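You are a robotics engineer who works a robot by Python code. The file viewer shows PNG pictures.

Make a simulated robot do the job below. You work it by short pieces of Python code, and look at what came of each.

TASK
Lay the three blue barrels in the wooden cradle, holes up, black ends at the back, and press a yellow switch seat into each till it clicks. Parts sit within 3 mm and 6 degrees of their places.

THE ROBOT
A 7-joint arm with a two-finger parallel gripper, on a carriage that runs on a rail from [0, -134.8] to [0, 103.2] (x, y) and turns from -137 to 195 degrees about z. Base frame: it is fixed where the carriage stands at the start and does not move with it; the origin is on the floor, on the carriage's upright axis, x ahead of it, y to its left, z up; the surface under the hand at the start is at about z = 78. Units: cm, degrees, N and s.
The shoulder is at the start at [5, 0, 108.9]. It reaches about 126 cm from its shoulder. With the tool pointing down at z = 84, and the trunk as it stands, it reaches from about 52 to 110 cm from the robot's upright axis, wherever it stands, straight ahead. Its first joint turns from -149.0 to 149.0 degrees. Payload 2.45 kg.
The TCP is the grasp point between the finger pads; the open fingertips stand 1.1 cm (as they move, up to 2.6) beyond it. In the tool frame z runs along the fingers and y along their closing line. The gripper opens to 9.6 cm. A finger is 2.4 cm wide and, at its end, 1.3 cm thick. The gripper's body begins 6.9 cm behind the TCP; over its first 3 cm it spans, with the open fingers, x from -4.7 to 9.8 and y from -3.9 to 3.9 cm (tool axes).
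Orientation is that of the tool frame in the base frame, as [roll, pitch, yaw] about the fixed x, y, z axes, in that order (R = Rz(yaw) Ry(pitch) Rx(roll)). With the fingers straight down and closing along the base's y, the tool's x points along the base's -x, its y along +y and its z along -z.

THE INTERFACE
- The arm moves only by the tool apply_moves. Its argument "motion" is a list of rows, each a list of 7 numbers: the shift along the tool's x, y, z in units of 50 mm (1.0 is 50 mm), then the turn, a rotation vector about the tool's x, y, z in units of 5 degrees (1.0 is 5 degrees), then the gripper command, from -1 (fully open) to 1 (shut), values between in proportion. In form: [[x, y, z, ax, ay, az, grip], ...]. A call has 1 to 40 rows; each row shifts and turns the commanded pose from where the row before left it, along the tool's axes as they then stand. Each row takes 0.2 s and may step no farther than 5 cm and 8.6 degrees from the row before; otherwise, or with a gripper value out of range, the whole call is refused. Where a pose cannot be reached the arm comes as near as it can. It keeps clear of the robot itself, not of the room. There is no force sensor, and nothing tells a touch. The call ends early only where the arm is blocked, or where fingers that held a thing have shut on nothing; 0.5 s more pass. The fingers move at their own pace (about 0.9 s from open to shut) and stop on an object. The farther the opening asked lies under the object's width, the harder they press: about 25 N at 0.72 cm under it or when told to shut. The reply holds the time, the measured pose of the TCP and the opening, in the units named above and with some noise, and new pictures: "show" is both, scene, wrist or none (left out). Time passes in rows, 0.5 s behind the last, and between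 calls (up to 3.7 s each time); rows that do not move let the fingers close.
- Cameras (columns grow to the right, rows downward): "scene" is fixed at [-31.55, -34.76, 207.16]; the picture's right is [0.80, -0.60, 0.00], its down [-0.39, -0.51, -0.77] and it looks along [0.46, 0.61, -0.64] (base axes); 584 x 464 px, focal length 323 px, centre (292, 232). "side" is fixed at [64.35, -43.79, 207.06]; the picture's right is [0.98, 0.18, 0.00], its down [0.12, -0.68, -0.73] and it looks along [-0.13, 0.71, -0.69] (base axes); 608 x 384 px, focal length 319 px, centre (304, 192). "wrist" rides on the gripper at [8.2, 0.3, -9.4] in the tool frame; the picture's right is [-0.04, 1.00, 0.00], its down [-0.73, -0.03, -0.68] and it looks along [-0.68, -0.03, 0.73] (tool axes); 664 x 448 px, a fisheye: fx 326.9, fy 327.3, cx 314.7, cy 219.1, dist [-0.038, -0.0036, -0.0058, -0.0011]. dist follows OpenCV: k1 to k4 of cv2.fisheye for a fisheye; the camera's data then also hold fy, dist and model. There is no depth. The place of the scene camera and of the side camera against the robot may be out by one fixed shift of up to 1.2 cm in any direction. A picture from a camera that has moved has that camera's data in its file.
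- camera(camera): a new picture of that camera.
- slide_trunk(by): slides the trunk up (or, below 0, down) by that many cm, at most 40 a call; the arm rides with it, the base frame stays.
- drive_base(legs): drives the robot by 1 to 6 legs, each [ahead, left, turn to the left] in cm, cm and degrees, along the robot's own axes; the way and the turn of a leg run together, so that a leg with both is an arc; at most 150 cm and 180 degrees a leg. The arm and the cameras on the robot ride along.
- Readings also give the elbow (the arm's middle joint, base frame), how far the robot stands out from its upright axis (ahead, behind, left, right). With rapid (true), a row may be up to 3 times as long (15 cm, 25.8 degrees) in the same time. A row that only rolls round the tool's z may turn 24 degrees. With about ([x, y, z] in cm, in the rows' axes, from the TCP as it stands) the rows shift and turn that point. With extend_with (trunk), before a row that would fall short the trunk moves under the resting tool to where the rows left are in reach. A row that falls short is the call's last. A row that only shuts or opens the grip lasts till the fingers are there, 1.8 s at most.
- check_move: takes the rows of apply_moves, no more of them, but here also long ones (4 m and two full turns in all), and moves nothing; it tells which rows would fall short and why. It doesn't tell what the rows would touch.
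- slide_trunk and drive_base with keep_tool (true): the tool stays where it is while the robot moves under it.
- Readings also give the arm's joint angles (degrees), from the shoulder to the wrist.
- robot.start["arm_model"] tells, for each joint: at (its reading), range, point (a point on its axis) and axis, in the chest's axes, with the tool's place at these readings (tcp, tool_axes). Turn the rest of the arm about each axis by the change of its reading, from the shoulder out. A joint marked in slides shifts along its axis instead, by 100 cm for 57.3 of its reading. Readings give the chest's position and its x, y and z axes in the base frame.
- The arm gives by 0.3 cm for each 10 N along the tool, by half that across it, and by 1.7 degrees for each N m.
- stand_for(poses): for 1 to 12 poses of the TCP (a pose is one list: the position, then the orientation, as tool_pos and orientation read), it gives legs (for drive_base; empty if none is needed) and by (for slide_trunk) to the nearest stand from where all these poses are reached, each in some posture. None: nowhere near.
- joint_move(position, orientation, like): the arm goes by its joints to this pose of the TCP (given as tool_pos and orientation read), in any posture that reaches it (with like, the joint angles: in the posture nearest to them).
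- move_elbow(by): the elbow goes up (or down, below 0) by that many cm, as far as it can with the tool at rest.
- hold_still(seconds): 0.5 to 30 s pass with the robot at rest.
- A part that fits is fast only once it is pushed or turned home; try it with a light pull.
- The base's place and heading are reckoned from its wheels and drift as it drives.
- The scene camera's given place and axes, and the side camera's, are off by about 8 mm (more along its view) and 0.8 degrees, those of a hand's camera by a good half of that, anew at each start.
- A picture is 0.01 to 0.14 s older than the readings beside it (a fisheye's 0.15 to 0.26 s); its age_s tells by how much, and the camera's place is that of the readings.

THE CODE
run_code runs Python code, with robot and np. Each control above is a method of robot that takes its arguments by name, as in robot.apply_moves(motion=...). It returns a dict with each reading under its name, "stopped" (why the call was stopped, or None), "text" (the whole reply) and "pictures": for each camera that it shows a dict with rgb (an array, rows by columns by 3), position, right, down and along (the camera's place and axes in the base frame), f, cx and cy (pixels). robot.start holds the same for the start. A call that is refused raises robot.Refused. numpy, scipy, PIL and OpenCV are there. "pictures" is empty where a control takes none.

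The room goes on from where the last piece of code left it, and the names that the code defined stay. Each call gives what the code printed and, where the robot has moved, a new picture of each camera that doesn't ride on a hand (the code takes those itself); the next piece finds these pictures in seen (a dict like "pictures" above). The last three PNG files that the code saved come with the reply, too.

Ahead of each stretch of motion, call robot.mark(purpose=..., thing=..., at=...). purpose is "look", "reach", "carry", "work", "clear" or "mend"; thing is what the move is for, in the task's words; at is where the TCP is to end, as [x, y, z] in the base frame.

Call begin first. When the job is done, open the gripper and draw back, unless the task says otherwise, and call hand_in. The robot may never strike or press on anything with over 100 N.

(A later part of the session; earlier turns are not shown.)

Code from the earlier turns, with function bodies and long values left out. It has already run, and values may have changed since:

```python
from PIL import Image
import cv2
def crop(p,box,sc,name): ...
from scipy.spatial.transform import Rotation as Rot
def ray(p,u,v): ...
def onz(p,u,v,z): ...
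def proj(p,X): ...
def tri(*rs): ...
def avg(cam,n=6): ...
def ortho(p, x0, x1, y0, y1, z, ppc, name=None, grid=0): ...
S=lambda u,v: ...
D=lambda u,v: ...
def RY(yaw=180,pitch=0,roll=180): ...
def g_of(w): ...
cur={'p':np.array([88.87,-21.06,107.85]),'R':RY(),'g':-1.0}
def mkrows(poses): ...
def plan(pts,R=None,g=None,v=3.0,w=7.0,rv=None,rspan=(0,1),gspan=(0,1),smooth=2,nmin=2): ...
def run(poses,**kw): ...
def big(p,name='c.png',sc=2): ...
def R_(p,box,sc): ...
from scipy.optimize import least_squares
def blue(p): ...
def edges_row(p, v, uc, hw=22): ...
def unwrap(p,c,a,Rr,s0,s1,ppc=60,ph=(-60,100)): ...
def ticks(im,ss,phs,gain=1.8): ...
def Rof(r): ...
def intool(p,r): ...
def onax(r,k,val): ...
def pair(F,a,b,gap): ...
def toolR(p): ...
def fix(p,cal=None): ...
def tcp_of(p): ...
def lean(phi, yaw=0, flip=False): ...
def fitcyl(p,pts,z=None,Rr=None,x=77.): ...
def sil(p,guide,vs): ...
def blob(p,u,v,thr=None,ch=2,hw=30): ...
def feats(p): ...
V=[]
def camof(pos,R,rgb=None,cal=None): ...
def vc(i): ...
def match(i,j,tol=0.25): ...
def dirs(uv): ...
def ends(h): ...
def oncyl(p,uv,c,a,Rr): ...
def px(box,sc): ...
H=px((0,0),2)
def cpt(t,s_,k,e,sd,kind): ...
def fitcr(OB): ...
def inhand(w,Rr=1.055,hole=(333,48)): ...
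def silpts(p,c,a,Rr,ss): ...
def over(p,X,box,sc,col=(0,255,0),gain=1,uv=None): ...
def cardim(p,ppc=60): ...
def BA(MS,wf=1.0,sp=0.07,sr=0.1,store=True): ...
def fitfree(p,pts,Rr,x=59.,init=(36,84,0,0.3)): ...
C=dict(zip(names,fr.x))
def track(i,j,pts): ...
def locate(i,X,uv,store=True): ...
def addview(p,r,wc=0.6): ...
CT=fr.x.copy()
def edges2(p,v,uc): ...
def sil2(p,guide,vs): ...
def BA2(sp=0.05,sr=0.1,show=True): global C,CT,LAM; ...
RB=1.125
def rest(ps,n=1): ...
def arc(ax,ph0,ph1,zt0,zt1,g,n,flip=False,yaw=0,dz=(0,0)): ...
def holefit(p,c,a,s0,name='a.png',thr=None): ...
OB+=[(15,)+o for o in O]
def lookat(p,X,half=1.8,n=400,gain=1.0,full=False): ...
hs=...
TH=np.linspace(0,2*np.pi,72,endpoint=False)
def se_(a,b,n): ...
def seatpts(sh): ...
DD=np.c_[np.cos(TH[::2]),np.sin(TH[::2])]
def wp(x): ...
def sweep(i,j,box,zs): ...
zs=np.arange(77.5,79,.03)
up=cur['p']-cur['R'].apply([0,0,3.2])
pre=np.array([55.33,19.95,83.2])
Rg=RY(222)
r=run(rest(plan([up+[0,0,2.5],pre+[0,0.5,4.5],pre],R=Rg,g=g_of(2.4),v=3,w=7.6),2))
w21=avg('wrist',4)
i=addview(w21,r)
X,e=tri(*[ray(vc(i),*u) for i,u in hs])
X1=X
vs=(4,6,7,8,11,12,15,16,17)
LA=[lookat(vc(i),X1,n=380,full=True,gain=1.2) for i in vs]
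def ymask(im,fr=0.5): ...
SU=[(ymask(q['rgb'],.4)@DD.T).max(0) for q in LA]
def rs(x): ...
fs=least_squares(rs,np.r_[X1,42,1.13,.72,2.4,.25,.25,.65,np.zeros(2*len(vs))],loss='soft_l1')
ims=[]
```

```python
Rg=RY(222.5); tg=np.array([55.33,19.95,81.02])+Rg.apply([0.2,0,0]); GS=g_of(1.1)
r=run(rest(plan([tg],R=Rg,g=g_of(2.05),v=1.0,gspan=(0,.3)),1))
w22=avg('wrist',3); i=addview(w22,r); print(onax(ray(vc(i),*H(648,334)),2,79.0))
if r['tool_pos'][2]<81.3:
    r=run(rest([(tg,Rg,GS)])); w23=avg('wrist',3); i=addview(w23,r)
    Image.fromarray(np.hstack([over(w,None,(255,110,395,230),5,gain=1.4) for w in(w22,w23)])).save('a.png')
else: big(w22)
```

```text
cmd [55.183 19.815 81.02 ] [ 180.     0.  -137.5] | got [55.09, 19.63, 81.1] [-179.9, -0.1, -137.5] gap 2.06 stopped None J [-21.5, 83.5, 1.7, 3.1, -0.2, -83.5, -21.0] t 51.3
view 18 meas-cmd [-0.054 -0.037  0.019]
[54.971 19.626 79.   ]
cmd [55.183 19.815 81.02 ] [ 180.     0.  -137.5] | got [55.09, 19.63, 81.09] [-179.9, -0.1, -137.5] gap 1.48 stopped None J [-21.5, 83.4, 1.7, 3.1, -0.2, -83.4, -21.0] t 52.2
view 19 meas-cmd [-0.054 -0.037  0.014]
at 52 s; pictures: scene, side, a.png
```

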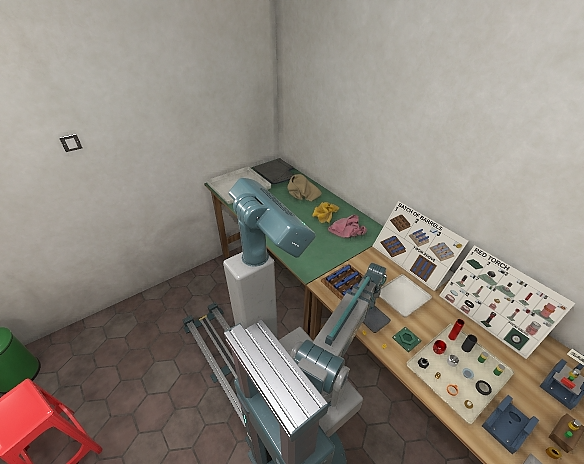

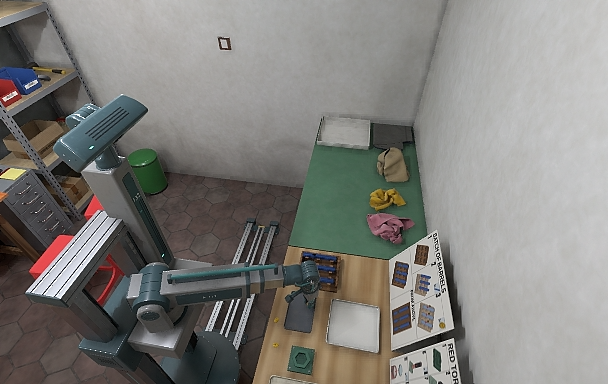

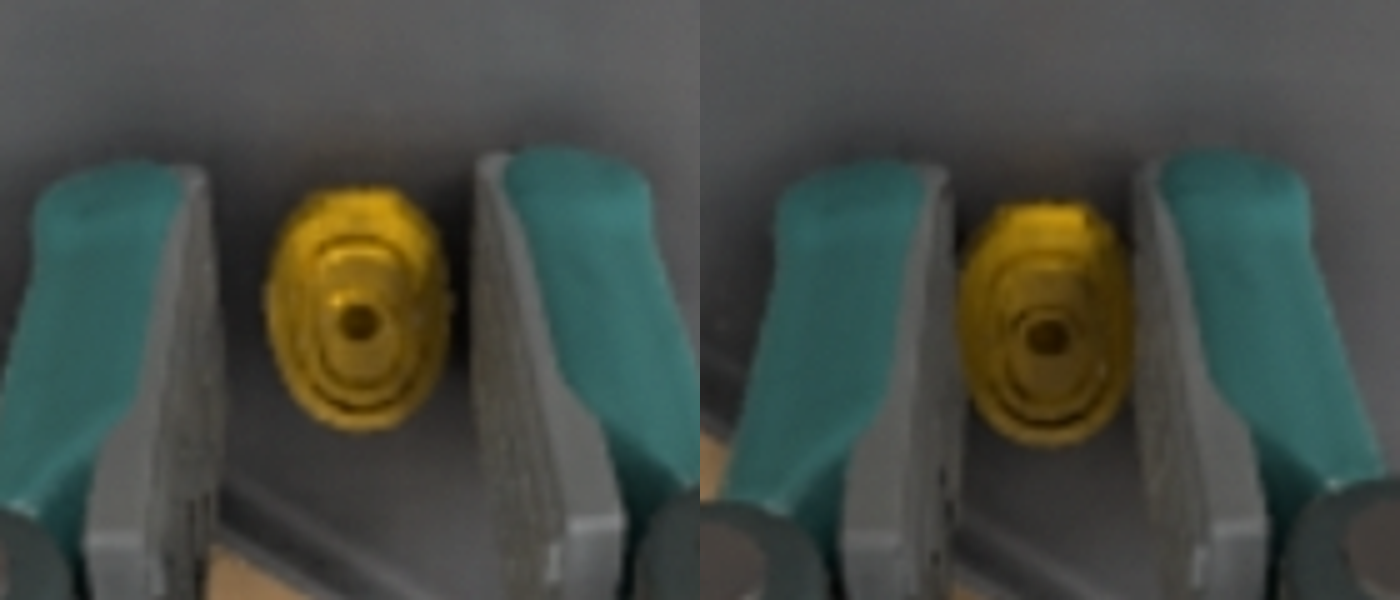

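```python
hv=np.array([54.4,30.85,87.5])
robot.mark(purpose='carry',thing='yellow switch seat',at=[54.0,30.85,84.9])
r=run(rest(plan([tg+[0,0,6],hv],R=RY(180),v=2.5,rspan=(.15,1)),3))
w24=avg('wrist',4); big(w24); i=addview(w24,r)
Image.fromarray(over(w24,None,(255,70,395,230),6,gain=1.5)).save('a.png')
```

```text
cmd [54.4  30.85 87.5 ] [180.   0. 180.] | got [54.3, 30.86, 87.6] [179.9, -0.1, -179.8] gap 1.48 stopped None J [-31.9, 90.3, 2.8, 4.1, 0.2, -90.3, 31.6] t 54.5
view 20 meas-cmd [-0.077  0.056  0.044]
at 55 s; pictures: scene, side, c.png, a.png
```

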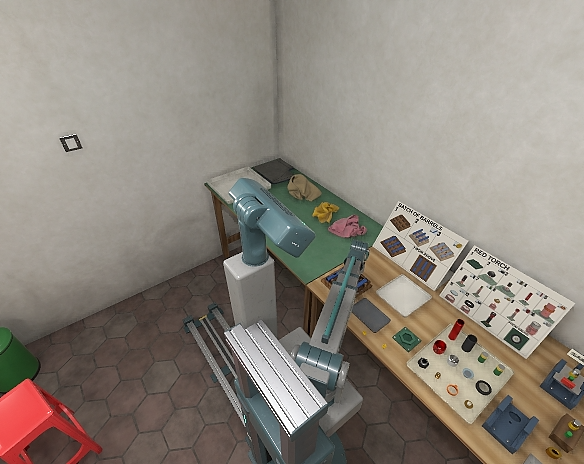

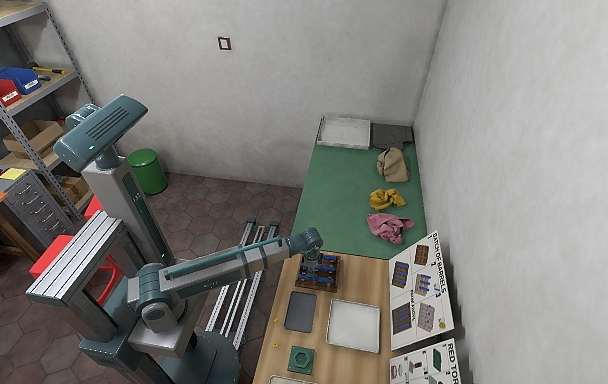

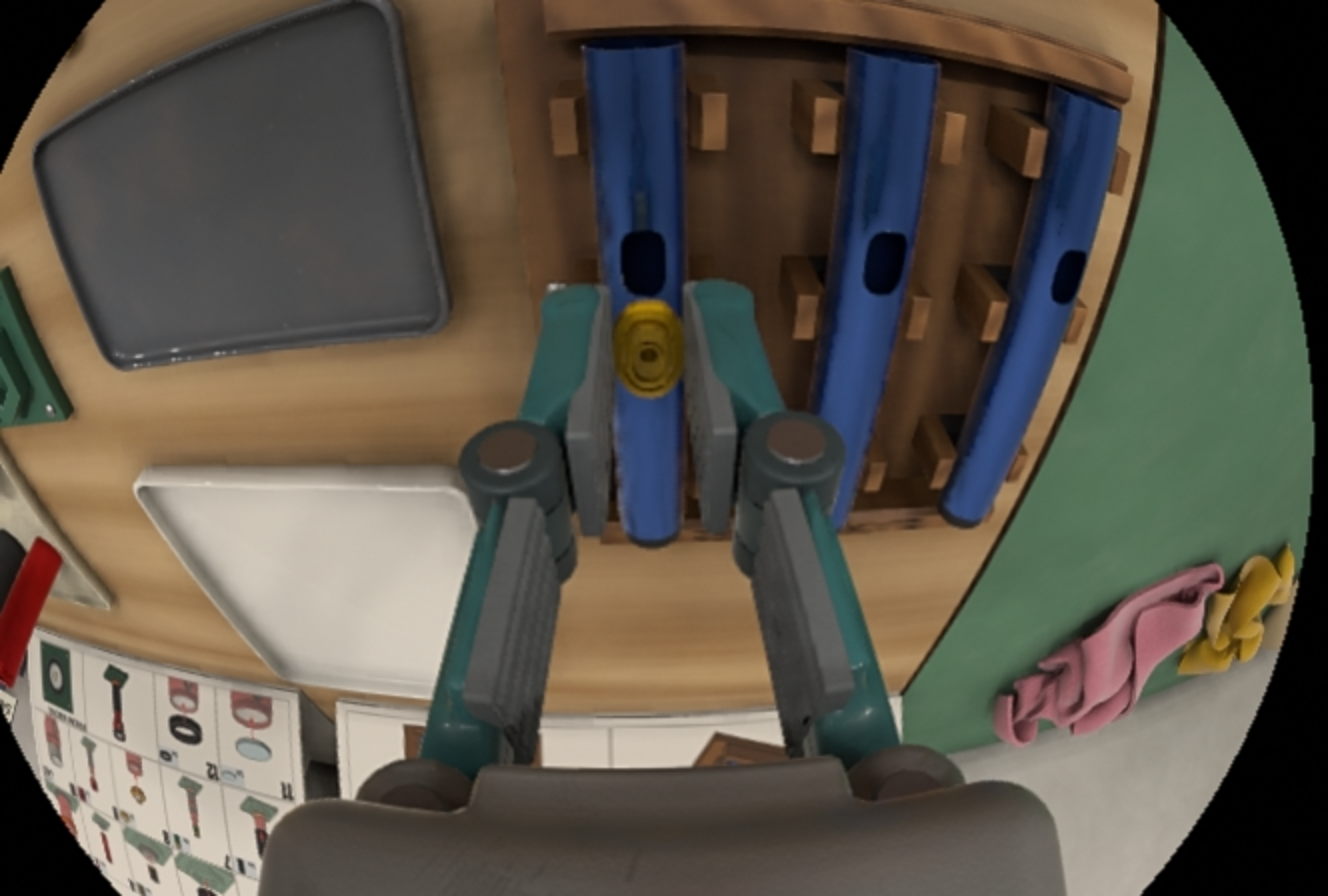

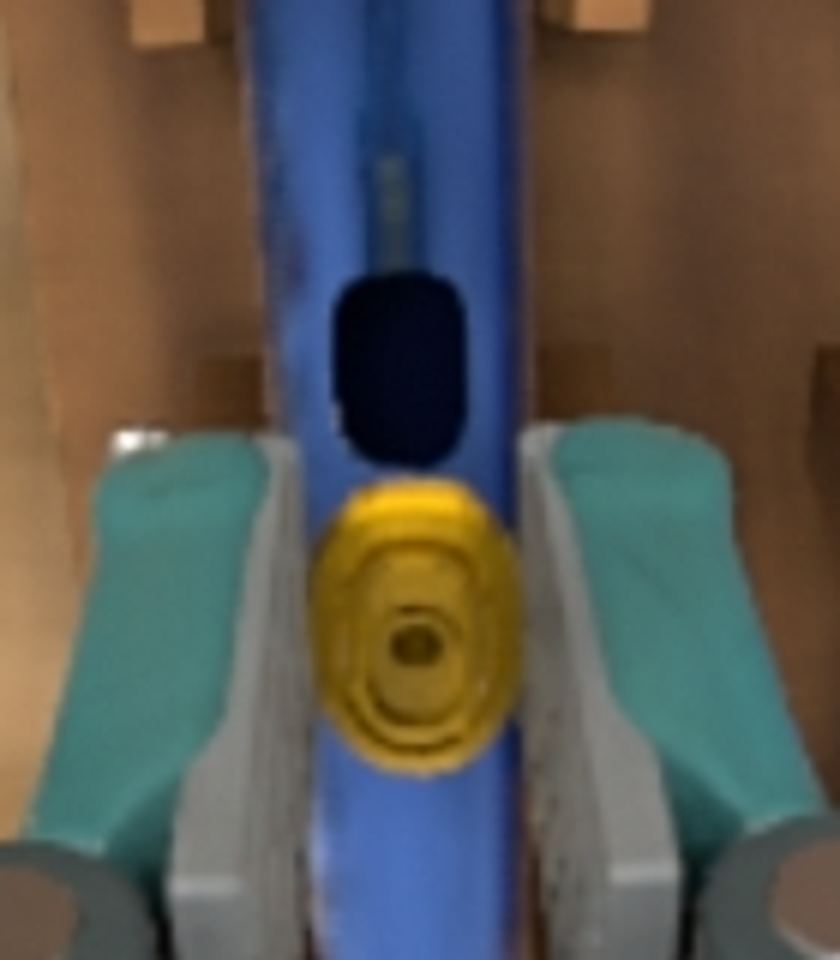

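```python
O=[(H(550,98),(-1,0,-1,-1,'ot')),(H(554,156),(-1,0,1,-1,'ot')),(H(728,94),(-1,0,-1,1,'ot')),(H(726.5,150),(-1,0,1,1,'ot')),(H(816,98),(0,0,-1,-1,'ot')),(H(811,153),(0,0,1,-1,'ot')),(H(966,114),(0,0,-1,1,'ot')),(H(960,165),(0,0,1,1,'ot')),(H(1033,127),(1,0,-1,-1,'ot')),(H(1022,175),(1,0,1,-1,'ot')),(H(1131,151),(1,0,-1,1,'ot')),(H(1120,195),(1,0,1,1,'ot')),(H(799,296),(0,1,-1,-1,'ot')),(H(794,339),(0,1,1,-1,'ot')),(H(932,297),(0,1,-1,1,'ot')),(H(923,338),(0,1,1,1,'ot')),(H(992,301),(1,1,-1,-1,'ot')),(H(979,341),(1,1,1,-1,'ot')),(H(1088,307),(1,1,-1,1,'ot')),(H(1075,342),(1,1,1,1,'ot')),(H(929,487),(1,2,1,-1,'ot')),(H(878,491),(0,2,1,1,'ot')),(H(1018,480),(1,2,1,1,'ot'))]
locate(20,np.array([cpt(CT,*o[1]) for o in O]),np.array([o[0] for o in O])); OB+=[(20,)+o for o in O]; O20=O
p=vc(20); ZB=C['zpad']+RB; ims=[]; HO=[]
for k,(gd,vs) in enumerate((([(303,30),(307,135)],range(28,112,2)),([(445,35),(428,130),(422,195)],list(range(35,112,2))+list(range(150,195,2))),([(540,55),(520,130),(487,240)],list(range(58,120,2))+list(range(158,240,2))))):
    (y,yaw,Rr),e=fitcyl(p,sil2(w24,gd,vs),ZB,x=54.2); print(k,y,yaw,Rr,e); c=np.array([54.2,y,ZB]); a=np.array([1,0,0.])
    s_,ph=holefit(p,c,a,0,'h%d.png'%k,thr=95); HO.append((54.2+s_,y,ph)); ims.append(np.array(Image.open('h%d.png'%k)))
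Image.fromarray(np.hstack(ims)).save('b.png')
X=np.vstack([silpts(p,np.array([54.2,h[1],ZB]),[1,0,0],RB,np.arange(-5.2,10.5,.3)) for h in HO]); Image.fromarray(over(p,X,(260,0,580,280),4.5,gain=1.4)).save('a.png')
print('front wall',onax(ray(p,*H(635,29)),2,C['zw']),'front ends',onax(ray(p,*H(635,51)),2,ZB+RB),onax(ray(p,*H(905,57)),2,ZB+RB),onax(ray(p,*H(1103,101)),2,ZB+RB))
tc=camof(np.zeros(3),RY(),w24['rgb']); P=px((255,70),6)
for z in(1.9,2.05,2.2): print(z,'centre',onax(ray(tc,*P(418,647)),2,-z),'far',onax(ray(tc,*P(422,774)),2,-z-.03),'near stem',onax(ray(tc,*P(412,479)),2,-z-.68),'sides',onax(ray(tc,*P(310,625)),2,-z-.2)[1],onax(ray(tc,*P(524,625)),2,-z-.2)[1])
print(tri(ray(vc(17),*H(648,290)),ray(vc(19),*P(418,647))))
Image.fromarray(np.clip(ortho(tc,-1.8,1.8,-1.5,1.5,-2.05,200,None,.5)*1.6,0,255).astype(np.uint8)).save('c.png')
```

```text
located [54.381 30.825 87.401] minus cmd [-0.019 -0.025 -0.099] [ 179.743   -0.042 -179.779] px 0.3760483886612321
0 30.785520359276294 0.05238815801911125 1.070823360528439 0.008241071160800133
hole s -0.13 len 2.04 | phi -27.5..29.5 mid 1.0 centroid 1.6
1 36.84095346618723 0.22193186665606227 1.072190026069391 0.01040226616415835
hole s -0.12 len 1.78 | phi -29.7..27.9 mid -0.9 centroid -1.1
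2 42.88905804686796 -0.12382085467803804 1.0354852405537038 0.04322328436909358
hole s -0.12 len 1.79 | phi -31.7..20.5 mid -5.6 centroid -5.4
front wall [48.677 30.839 80.806] front ends [48.984 30.814 82.438] [48.794 36.603 82.438] [48.735 42.486 82.438]
1.9 centre [ 0.182  0.016 -1.9  ] far [ 1.3    0.011 -1.93 ] near stem [-0.717  0.017 -2.58 ] sides -0.7035785964671869 0.7335646781926167
2.05 centre [ 0.29   0.015 -2.05 ] far [ 1.423  0.01  -2.08 ] near stem [-0.628  0.017 -2.73 ] sides -0.7140033669544847 0.7430852864037636
2.2 centre [ 0.397  0.015 -2.2  ] far [ 1.546  0.01  -2.23 ] near stem [-0.538  0.016 -2.88 ] sides -0.7244281374417827 0.7526058946149103
(array([55.195, 19.846, 79.297]), [0.001, 0.001])
at 55 s; pictures: b.png, a.png, c.png
```

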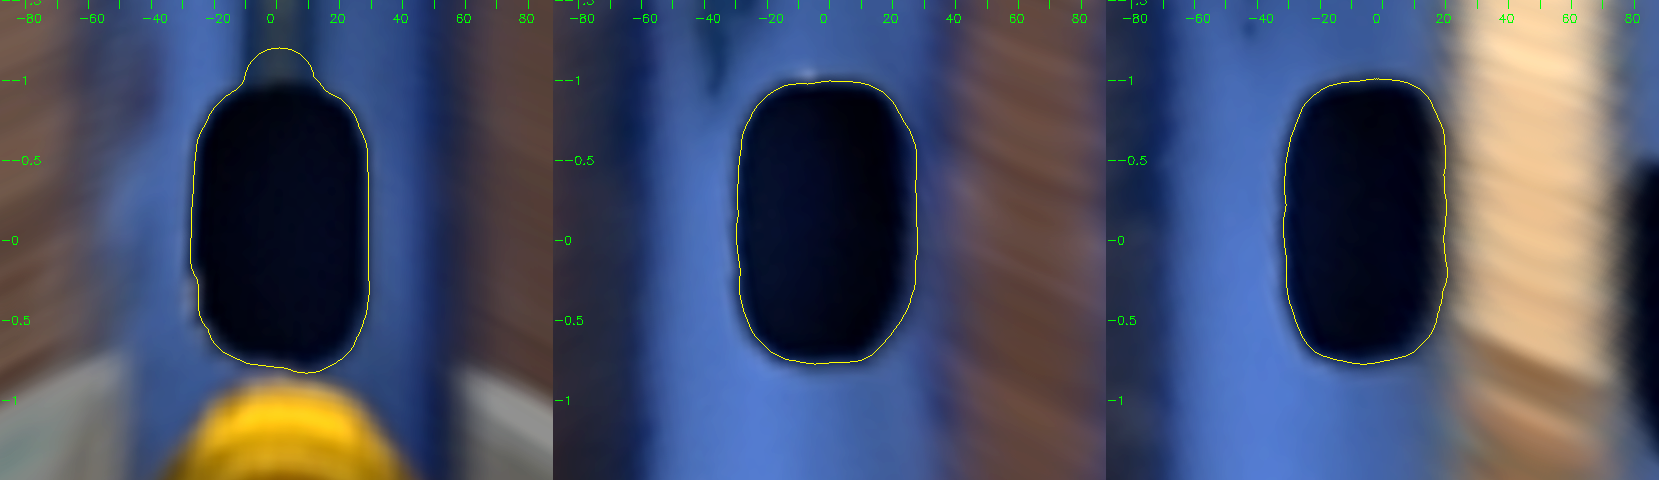

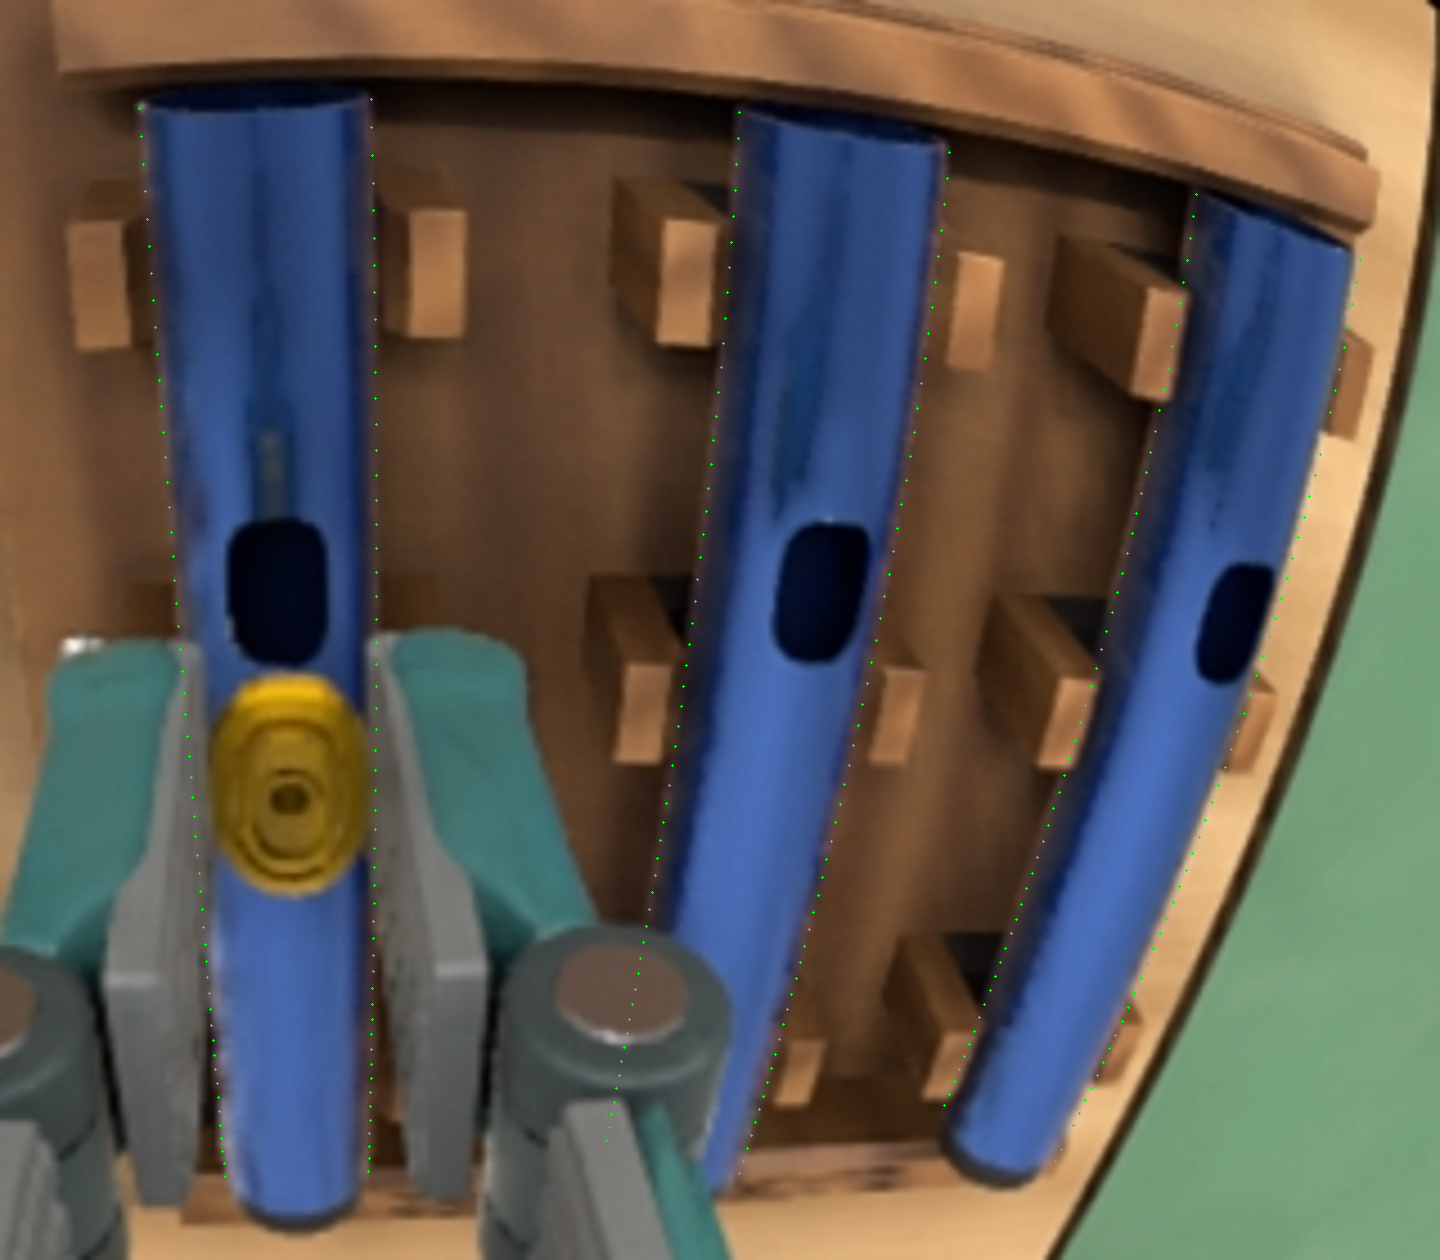

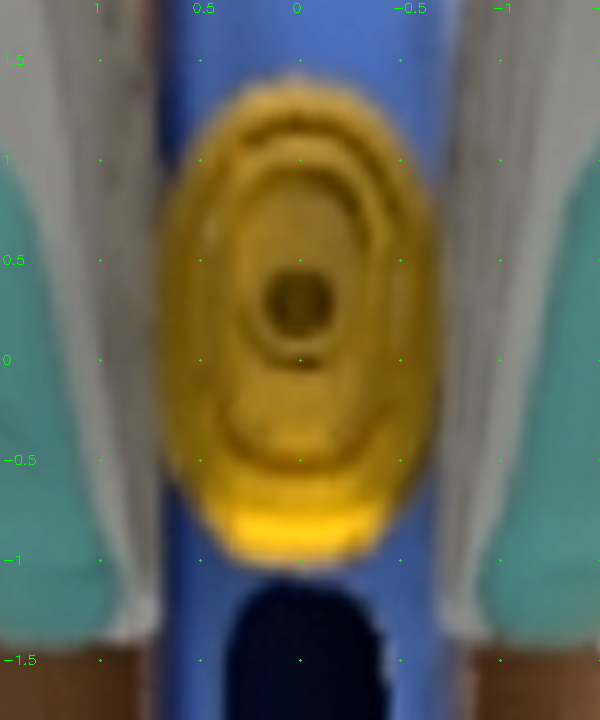

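```python
q=np.array([53.87,30.81,85.4])
r=run(rest(plan([q],v=1.1),3))
w25=avg('wrist',4); i=addview(w25,r)
def autoloc(i,ref,O):
    X=np.array([cpt(CT,*o[1]) for o in O]); uv=[];XX=[]; a,b=vc(ref),vc(i)
    for x,o in zip(X,O):
        x=onax(ray(a,*o[0]),2,x[2]); u=proj(b,x)[0]
        if not(5<u[1]<370) or (225<u[0]<425 and u[1]>135): continue
        T=ortho(a,x[0]-.4,x[0]+.4,x[1]-.4,x[1]+.4,x[2],80); I=ortho(b,x[0]-.7,x[0]+.7,x[1]-.7,x[1]+.7,x[2],80)
        m=cv2.matchTemplate(cv2.cvtColor(I,cv2.COLOR_RGB2GRAY),cv2.cvtColor(T,cv2.COLOR_RGB2GRAY),cv2.TM_CCOEFF_NORMED); _,s_,_,(cx,cy_)=cv2.minMaxLoc(m)
        if s_>.8: uv.append(proj(b,x+[.3-cy_/80,.3-cx/80,0])[0]); XX.append(x)
    print(len(XX),'pts'); locate(i,np.array(XX),np.array(uv))
autoloc(i,20,O20); p=vc(i)
hole=lambda x,y:np.array([[x+u,y+v,ZB+np.sqrt(RB**2-v*v)] for u,v in se_(.9,.54,3)])
Image.fromarray(over(p,hole(54.11,30.805),(275,115,375,215),10,gain=1.6)).save('a.png')
print('seat',V[i]['pb']+(V[i]['Rb']*RY().inv()).apply([.255,.015,-2.7]))
```

```text
cmd [53.87 30.81 85.4 ] [180.   0. 180.] | got [53.84, 30.69, 85.39] [179.9, -0.1, -179.7] gap 1.48 stopped None J [-32.1, 88.2, 2.7, 4.0, 0.1, -88.1, 31.8] t 55.8
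view 21 meas-cmd [-0.012 -0.076  0.018]
16 pts
located [53.856 30.764 85.361] minus cmd [-0.014 -0.046 -0.039] [ 179.859   -0.095 -179.719] px 0.18510584000198094
seat [54.106 30.786 82.661]
at 56 s; pictures: scene, side, a.png
```

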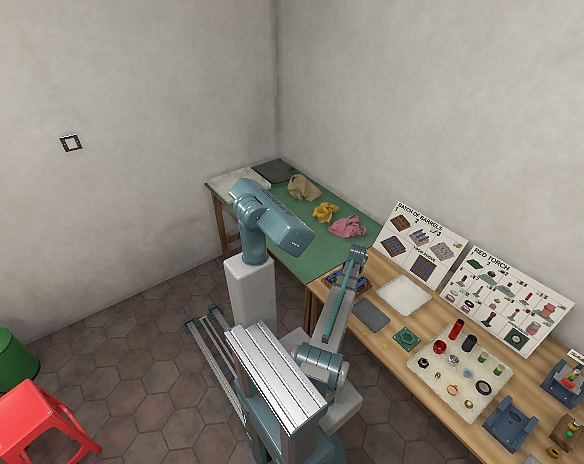

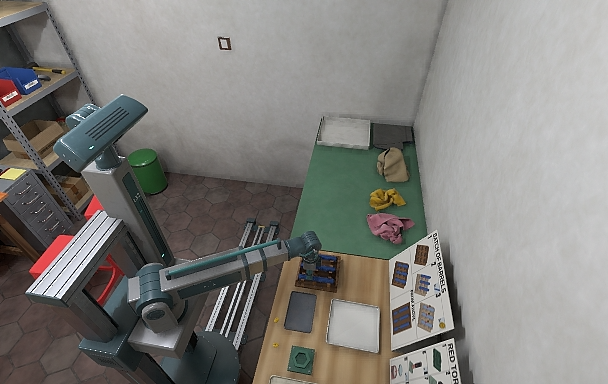

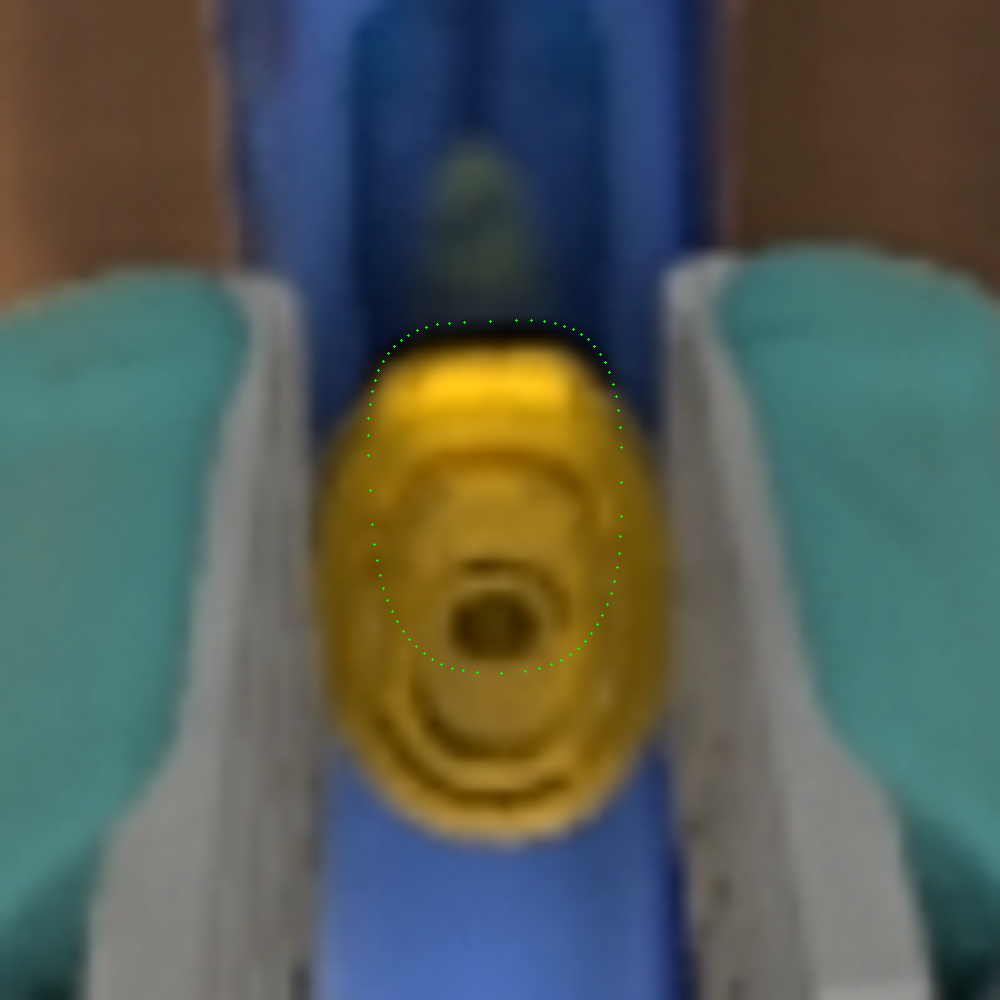

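```python
q=np.array([53.91,30.84,84.95])
r=run(rest([(q+[0,0,.3],cur['R'],GS),(q+[0,0,.12],cur['R'],GS),(q,cur['R'],GS)],2))
w26=avg('wrist',4); i=addview(w26,r); autoloc(i,20,O20); p=vc(i)
Image.fromarray(np.hstack([over(vc(k),hole(54.11,30.805),(285,125,365,215),9,gain=1.6) for k in(i-1,i)])).save('a.png')
print('seat',V[i]['pb']+(V[i]['Rb']*RY().inv()).apply([.255,.015,-2.7]))
```

```text
cmd [53.91 30.84 84.95] [180.   0. 180.] | got [53.91, 30.72, 84.94] [179.9, -0.1, -179.7] gap 1.48 stopped None J [-32.1, 87.8, 2.7, 4.0, 0.1, -87.8, 31.8] t 56.9
view 22 meas-cmd [-0.015  0.002  0.026]
16 pts
located [53.913 30.832 84.931] minus cmd [ 0.003 -0.008 -0.019] [ 179.837   -0.134 -179.727] px 0.2191909467535993
seat [54.162 30.855 82.23 ]
at 57 s; pictures: scene, side, a.png
```

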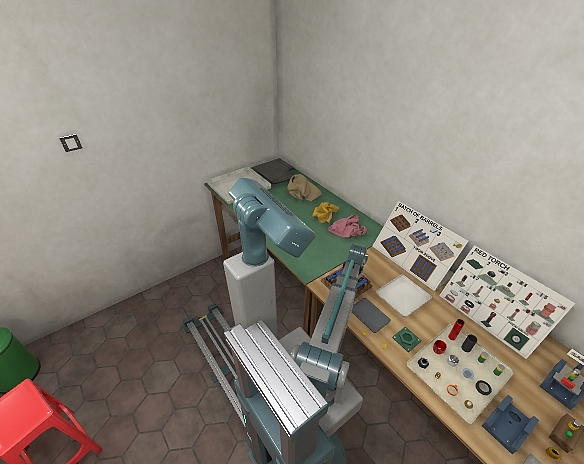

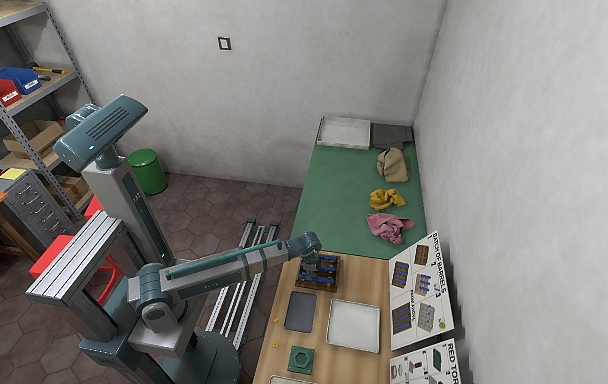

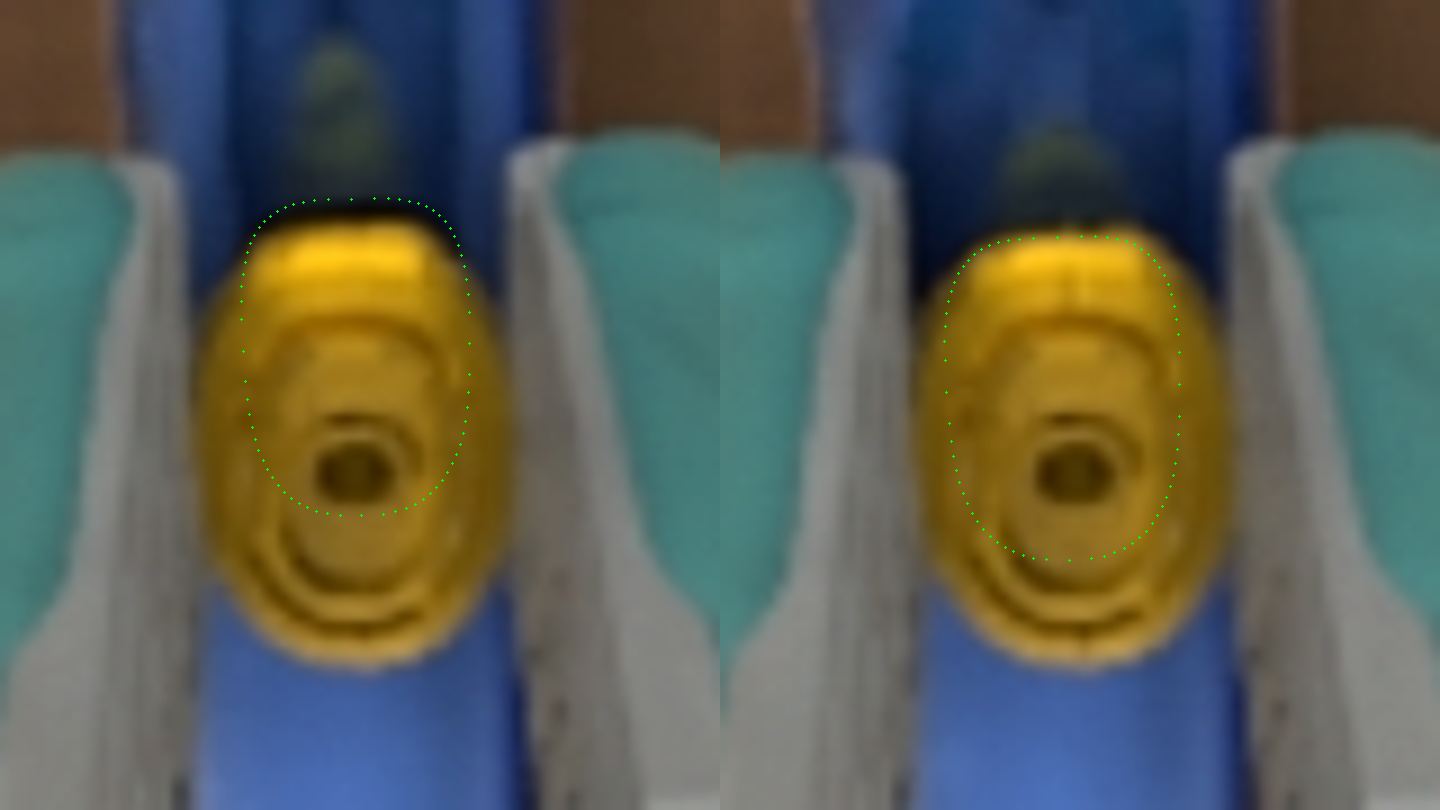

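```python
q=np.array([53.89,30.81,84.65])
robot.mark(purpose='work',thing='yellow switch seat',at=list(map(float,q)))
r=run(rest([(q+[0,0,.15],cur['R'],GS),(q,cur['R'],GS)],2))
w27=avg('wrist',4); i=addview(w27,r,0.2); autoloc(i,20,O20); p=vc(i)
Image.fromarray(np.hstack([over(vc(k),hole(54.11,30.805),(285,125,365,215),9,gain=1.6) for k in(i-1,i)])).save('a.png')
```

```text
cmd [53.89 30.81 84.65] [180.   0. 180.] | got [53.86, 30.79, 84.69] [179.9, 0.0, -179.7] gap 1.48 stopped None J [-32.1, 87.6, 2.7, 4.0, 0.1, -87.5, 31.8] t 57.8
view 23 meas-cmd [-0.035  0.06   0.085]
16 pts
located [53.897 30.8   84.743] minus cmd [ 0.007 -0.01   0.093] [ 179.85    -0.05  -179.715] px 0.19151949566229123
at 58 s; pictures: scene, side, a.png
```

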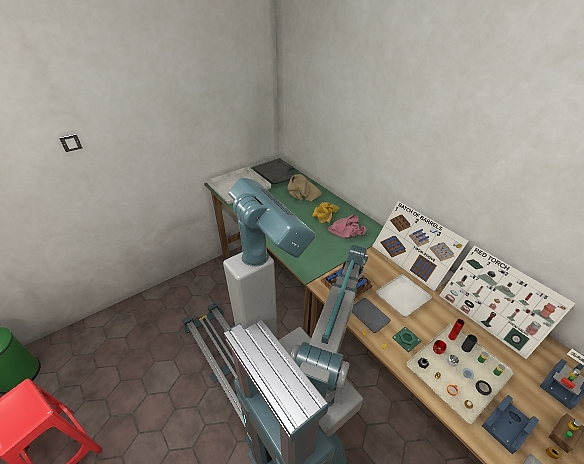

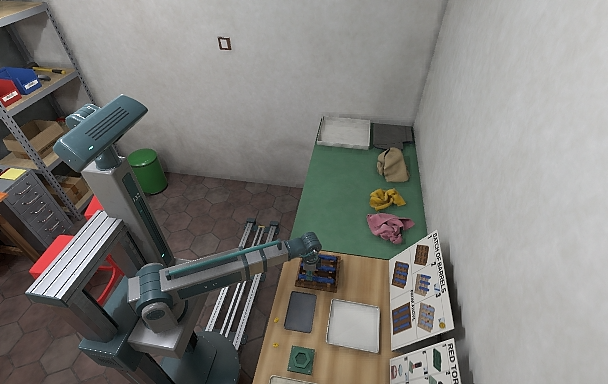

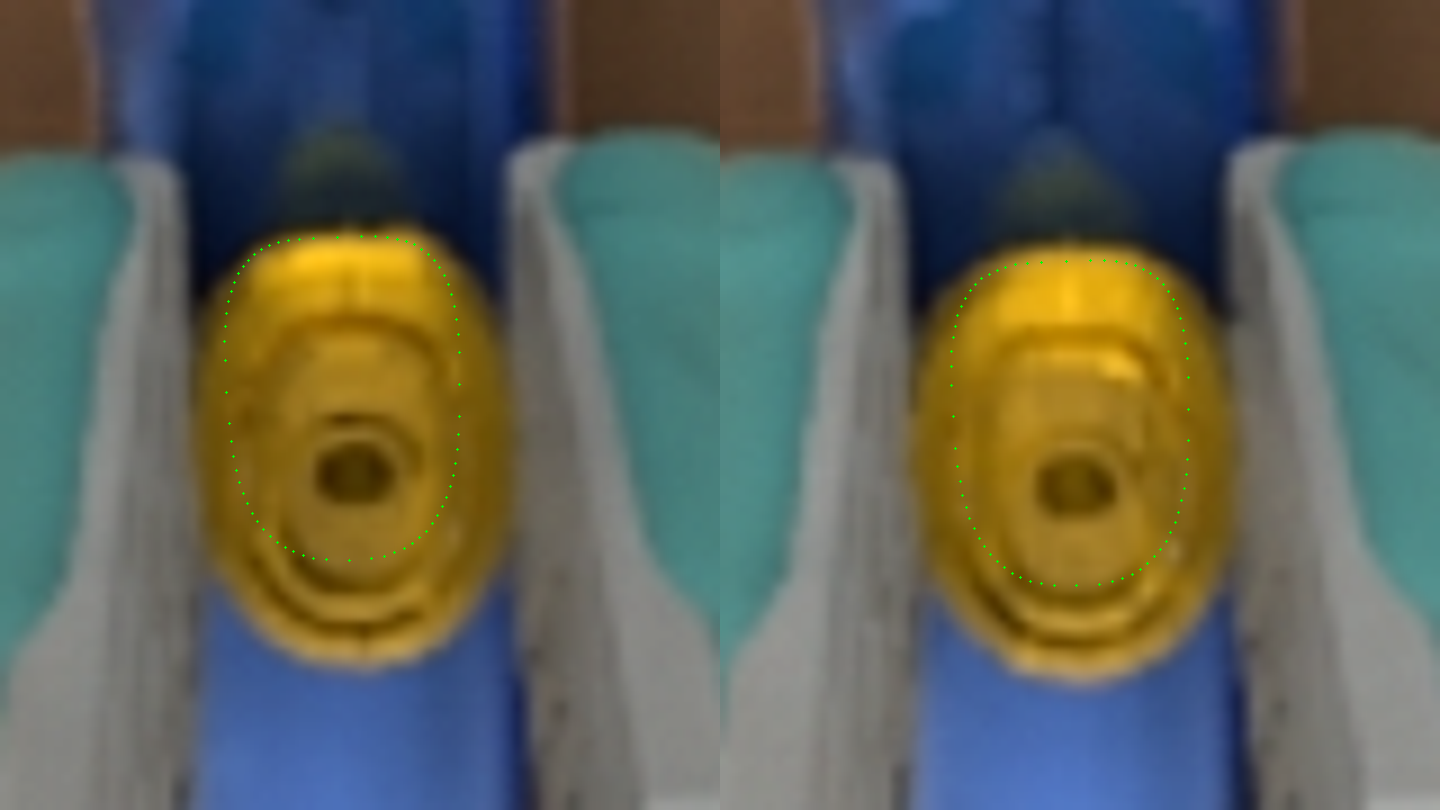

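```python
q2=np.array([54.11,30.81,86.0]); go=g_of(2.0)
r=run(rest([(q,cur['R'],go),(q+[0,0,.6],cur['R'],go),(q2,cur['R'],go)],2))
w28=avg('wrist',4); i=addview(w28,r); autoloc(i,20,O20); p=vc(i)
Image.fromarray(np.hstack([over(vc(i),hole(54.11,30.805),(285,110,365,200),9,gain=1.6),cv2.resize(lookat(vc(i),np.array([54.11,30.805,82.7]),n=810,gain=1.6),(810,810))])).save('a.png')
```

```text
cmd [54.11 30.81 86.  ] [180.   0. 180.] | got [54.07, 30.75, 85.94] [179.9, -0.1, -179.7] gap 2.03 stopped None J [-32.0, 88.7, 2.8, 4.0, 0.1, -88.7, 31.7] t 59.2
view 24 meas-cmd [-0.075  0.041 -0.041]
16 pts
located [54.023 30.816 85.792] minus cmd [-0.087  0.006 -0.208] [ 179.846   -0.101 -179.725] px 0.1164699732592851
at 59 s; pictures: scene, side, a.png
```

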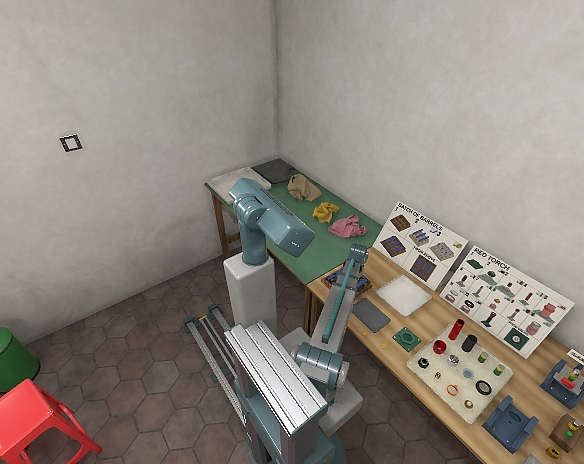

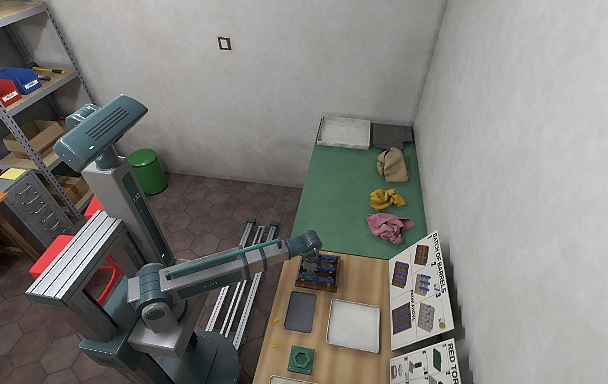

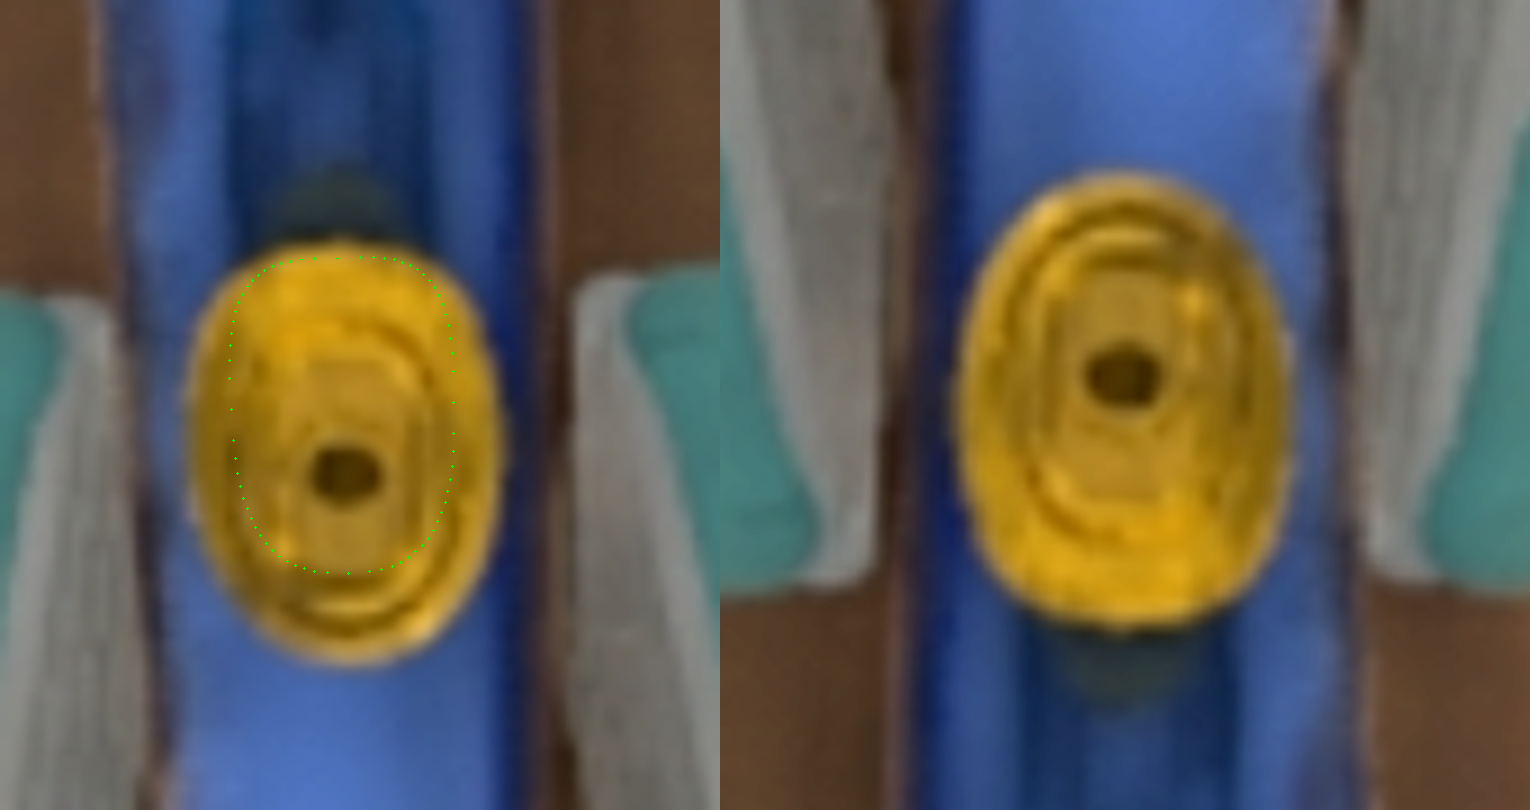

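```python
def seatc(i,x,y):
    q=lookat(vc(i),np.array([x,y,82.8]),half=0.6,n=241,full=True); g=cv2.GaussianBlur(q['rgb'][...,0].astype(np.float32),(0,0),3)
    v0,u0=np.unravel_index(np.argmin(cv2.GaussianBlur(g,(0,0),14)[50:-50,50:-50]),(141,141)); v0+=50;u0+=50
    vv,uu=np.mgrid[:241,:241]; m=np.hypot(uu-u0,vv-v0)<45; w=np.clip((g[m].min()+np.percentile(g[m],85))/2-g,0,None)*m; w=(w>0)*1.
    return ray(q,(uu*w).sum()/w.sum(),(vv*w).sum()/w.sum())
for k in(22,23,24): print(k,onax(seatc(k,54.11,30.8),0,54.11))
Q=cur['R']; P_=lambda z:np.array([54.11,30.81,z])
robot.mark(purpose='work',thing='yellow switch seat',at=[54.11,30.81,85.3])
r=run([(P_(86.0),Q,1.0)]+[(P_(z),Q,1.0) for z in(85.6,85.25,84.9,84.55,84.55,84.55)])
w29=avg('wrist',4); i=addview(w29,r,0); autoloc(i,20,O20); big(w29)
```

```text
22 [54.11  30.842 82.997]
23 [54.11  30.818 82.891]
24 [54.11  30.804 82.923]
cmd [54.11 30.81 84.55] [180.   0. 180.] | got [54.05, 30.7, 85.28] [179.6, 0.2, -179.6] gap 0.03 stopped None J [-32.0, 88.0, 2.8, 4.0, 0.2, -87.8, 31.7] t 61.4
view 25 meas-cmd [-0.085 -0.022  0.763]
16 pts
located [54.068 30.802 85.265] minus cmd [-0.042 -0.008  0.715] [ 179.596    0.092 -179.734] px 0.14648522106988082
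at 61 s; pictures: scene, side, c.png
```

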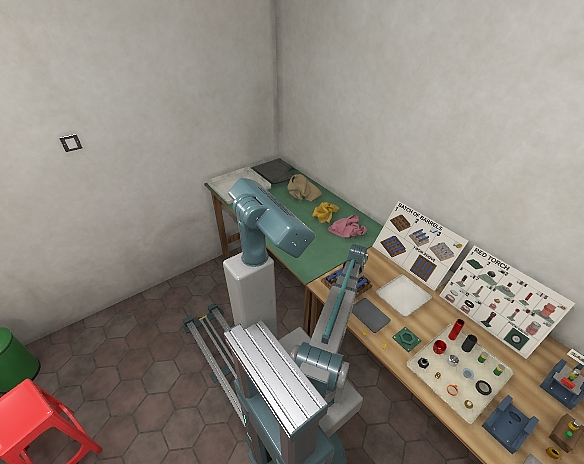

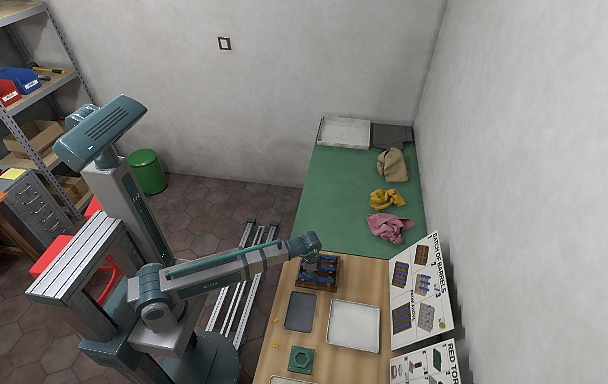

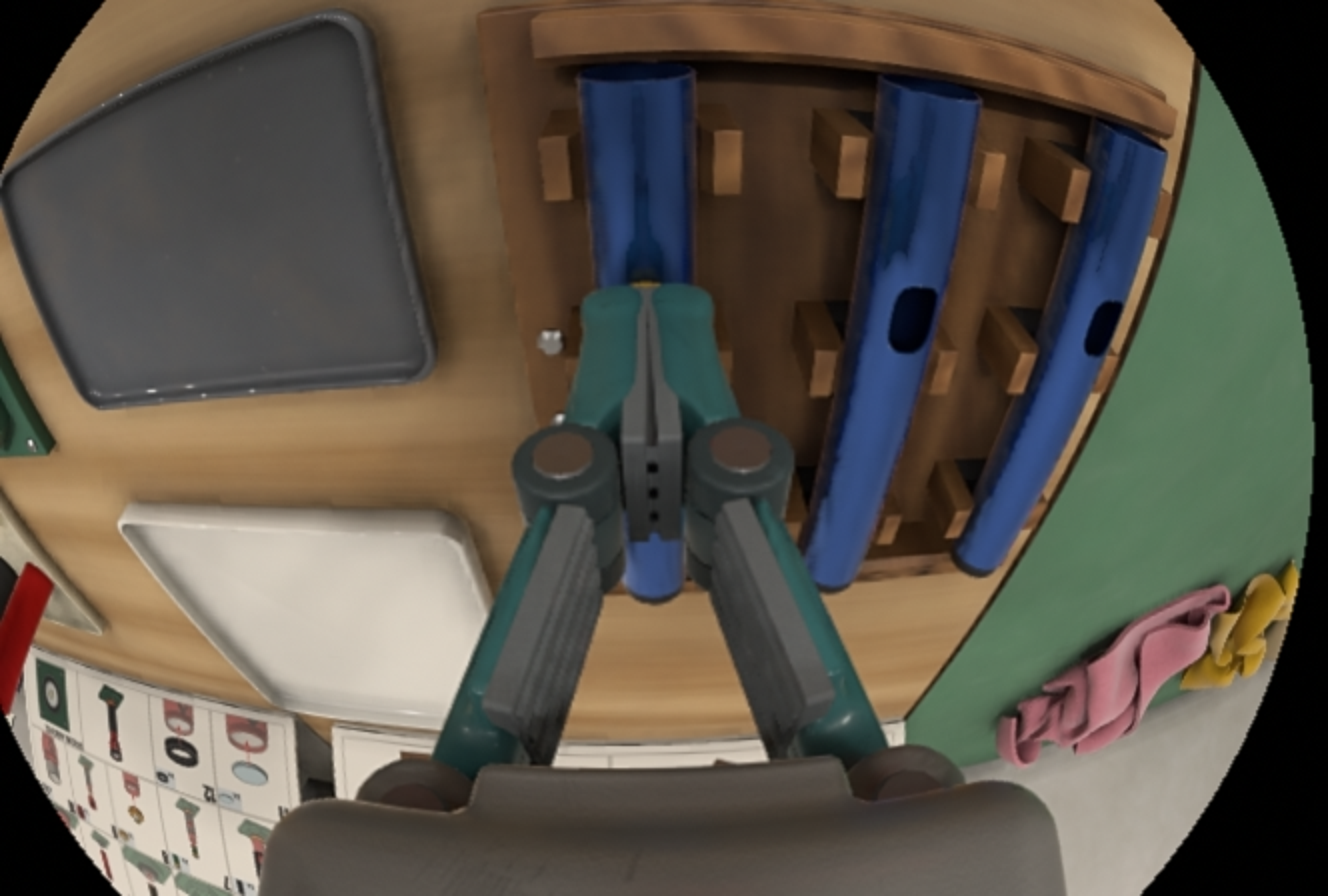

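```python
r=run(rest([(P_(85.3),Q,1.0),(P_(85.85),Q,1.0),(P_(85.85),Q,go)],1))
w30=avg('wrist',4); i=addview(w30,r); autoloc(i,20,O20)
print(onax(seatc(i,54.11,30.8),0,54.11))
Image.fromarray(np.hstack([lookat(vc(k),np.array([54.11,30.805,82.7]),n=700,gain=1.6) for k in(24,i)])).save('a.png')
for k in(20,24,i): 
    im=cv2.cvtColor(ortho(vc(k),48.5,49.5,30.5,31.1,82.42,100),cv2.COLOR_RGB2GRAY).astype(float).mean(1); print(k,'front end',49.5-np.argmin(np.gradient(im)[20:70])/100-.2)
```

```text
cmd [54.11 30.81 85.85] [180.   0. 180.] | got [54.26, 30.64, 85.63] [179.7, 0.0, -179.7] gap 2.02 stopped None J [-32.0, 88.6, 2.8, 4.0, 0.2, -88.4, 31.7] t 62.7
view 26 meas-cmd [ 0.084 -0.015 -0.087]
16 pts
located [54.083 30.834 85.781] minus cmd [-0.027  0.024 -0.069] [ 179.683   -0.039 -179.732] px 0.11291672335295289
[54.11  30.812 83.022]
20 front end 48.94
24 front end 48.919999999999995
26 front end 48.919999999999995
at 63 s; pictures: scene, side, a.png
```

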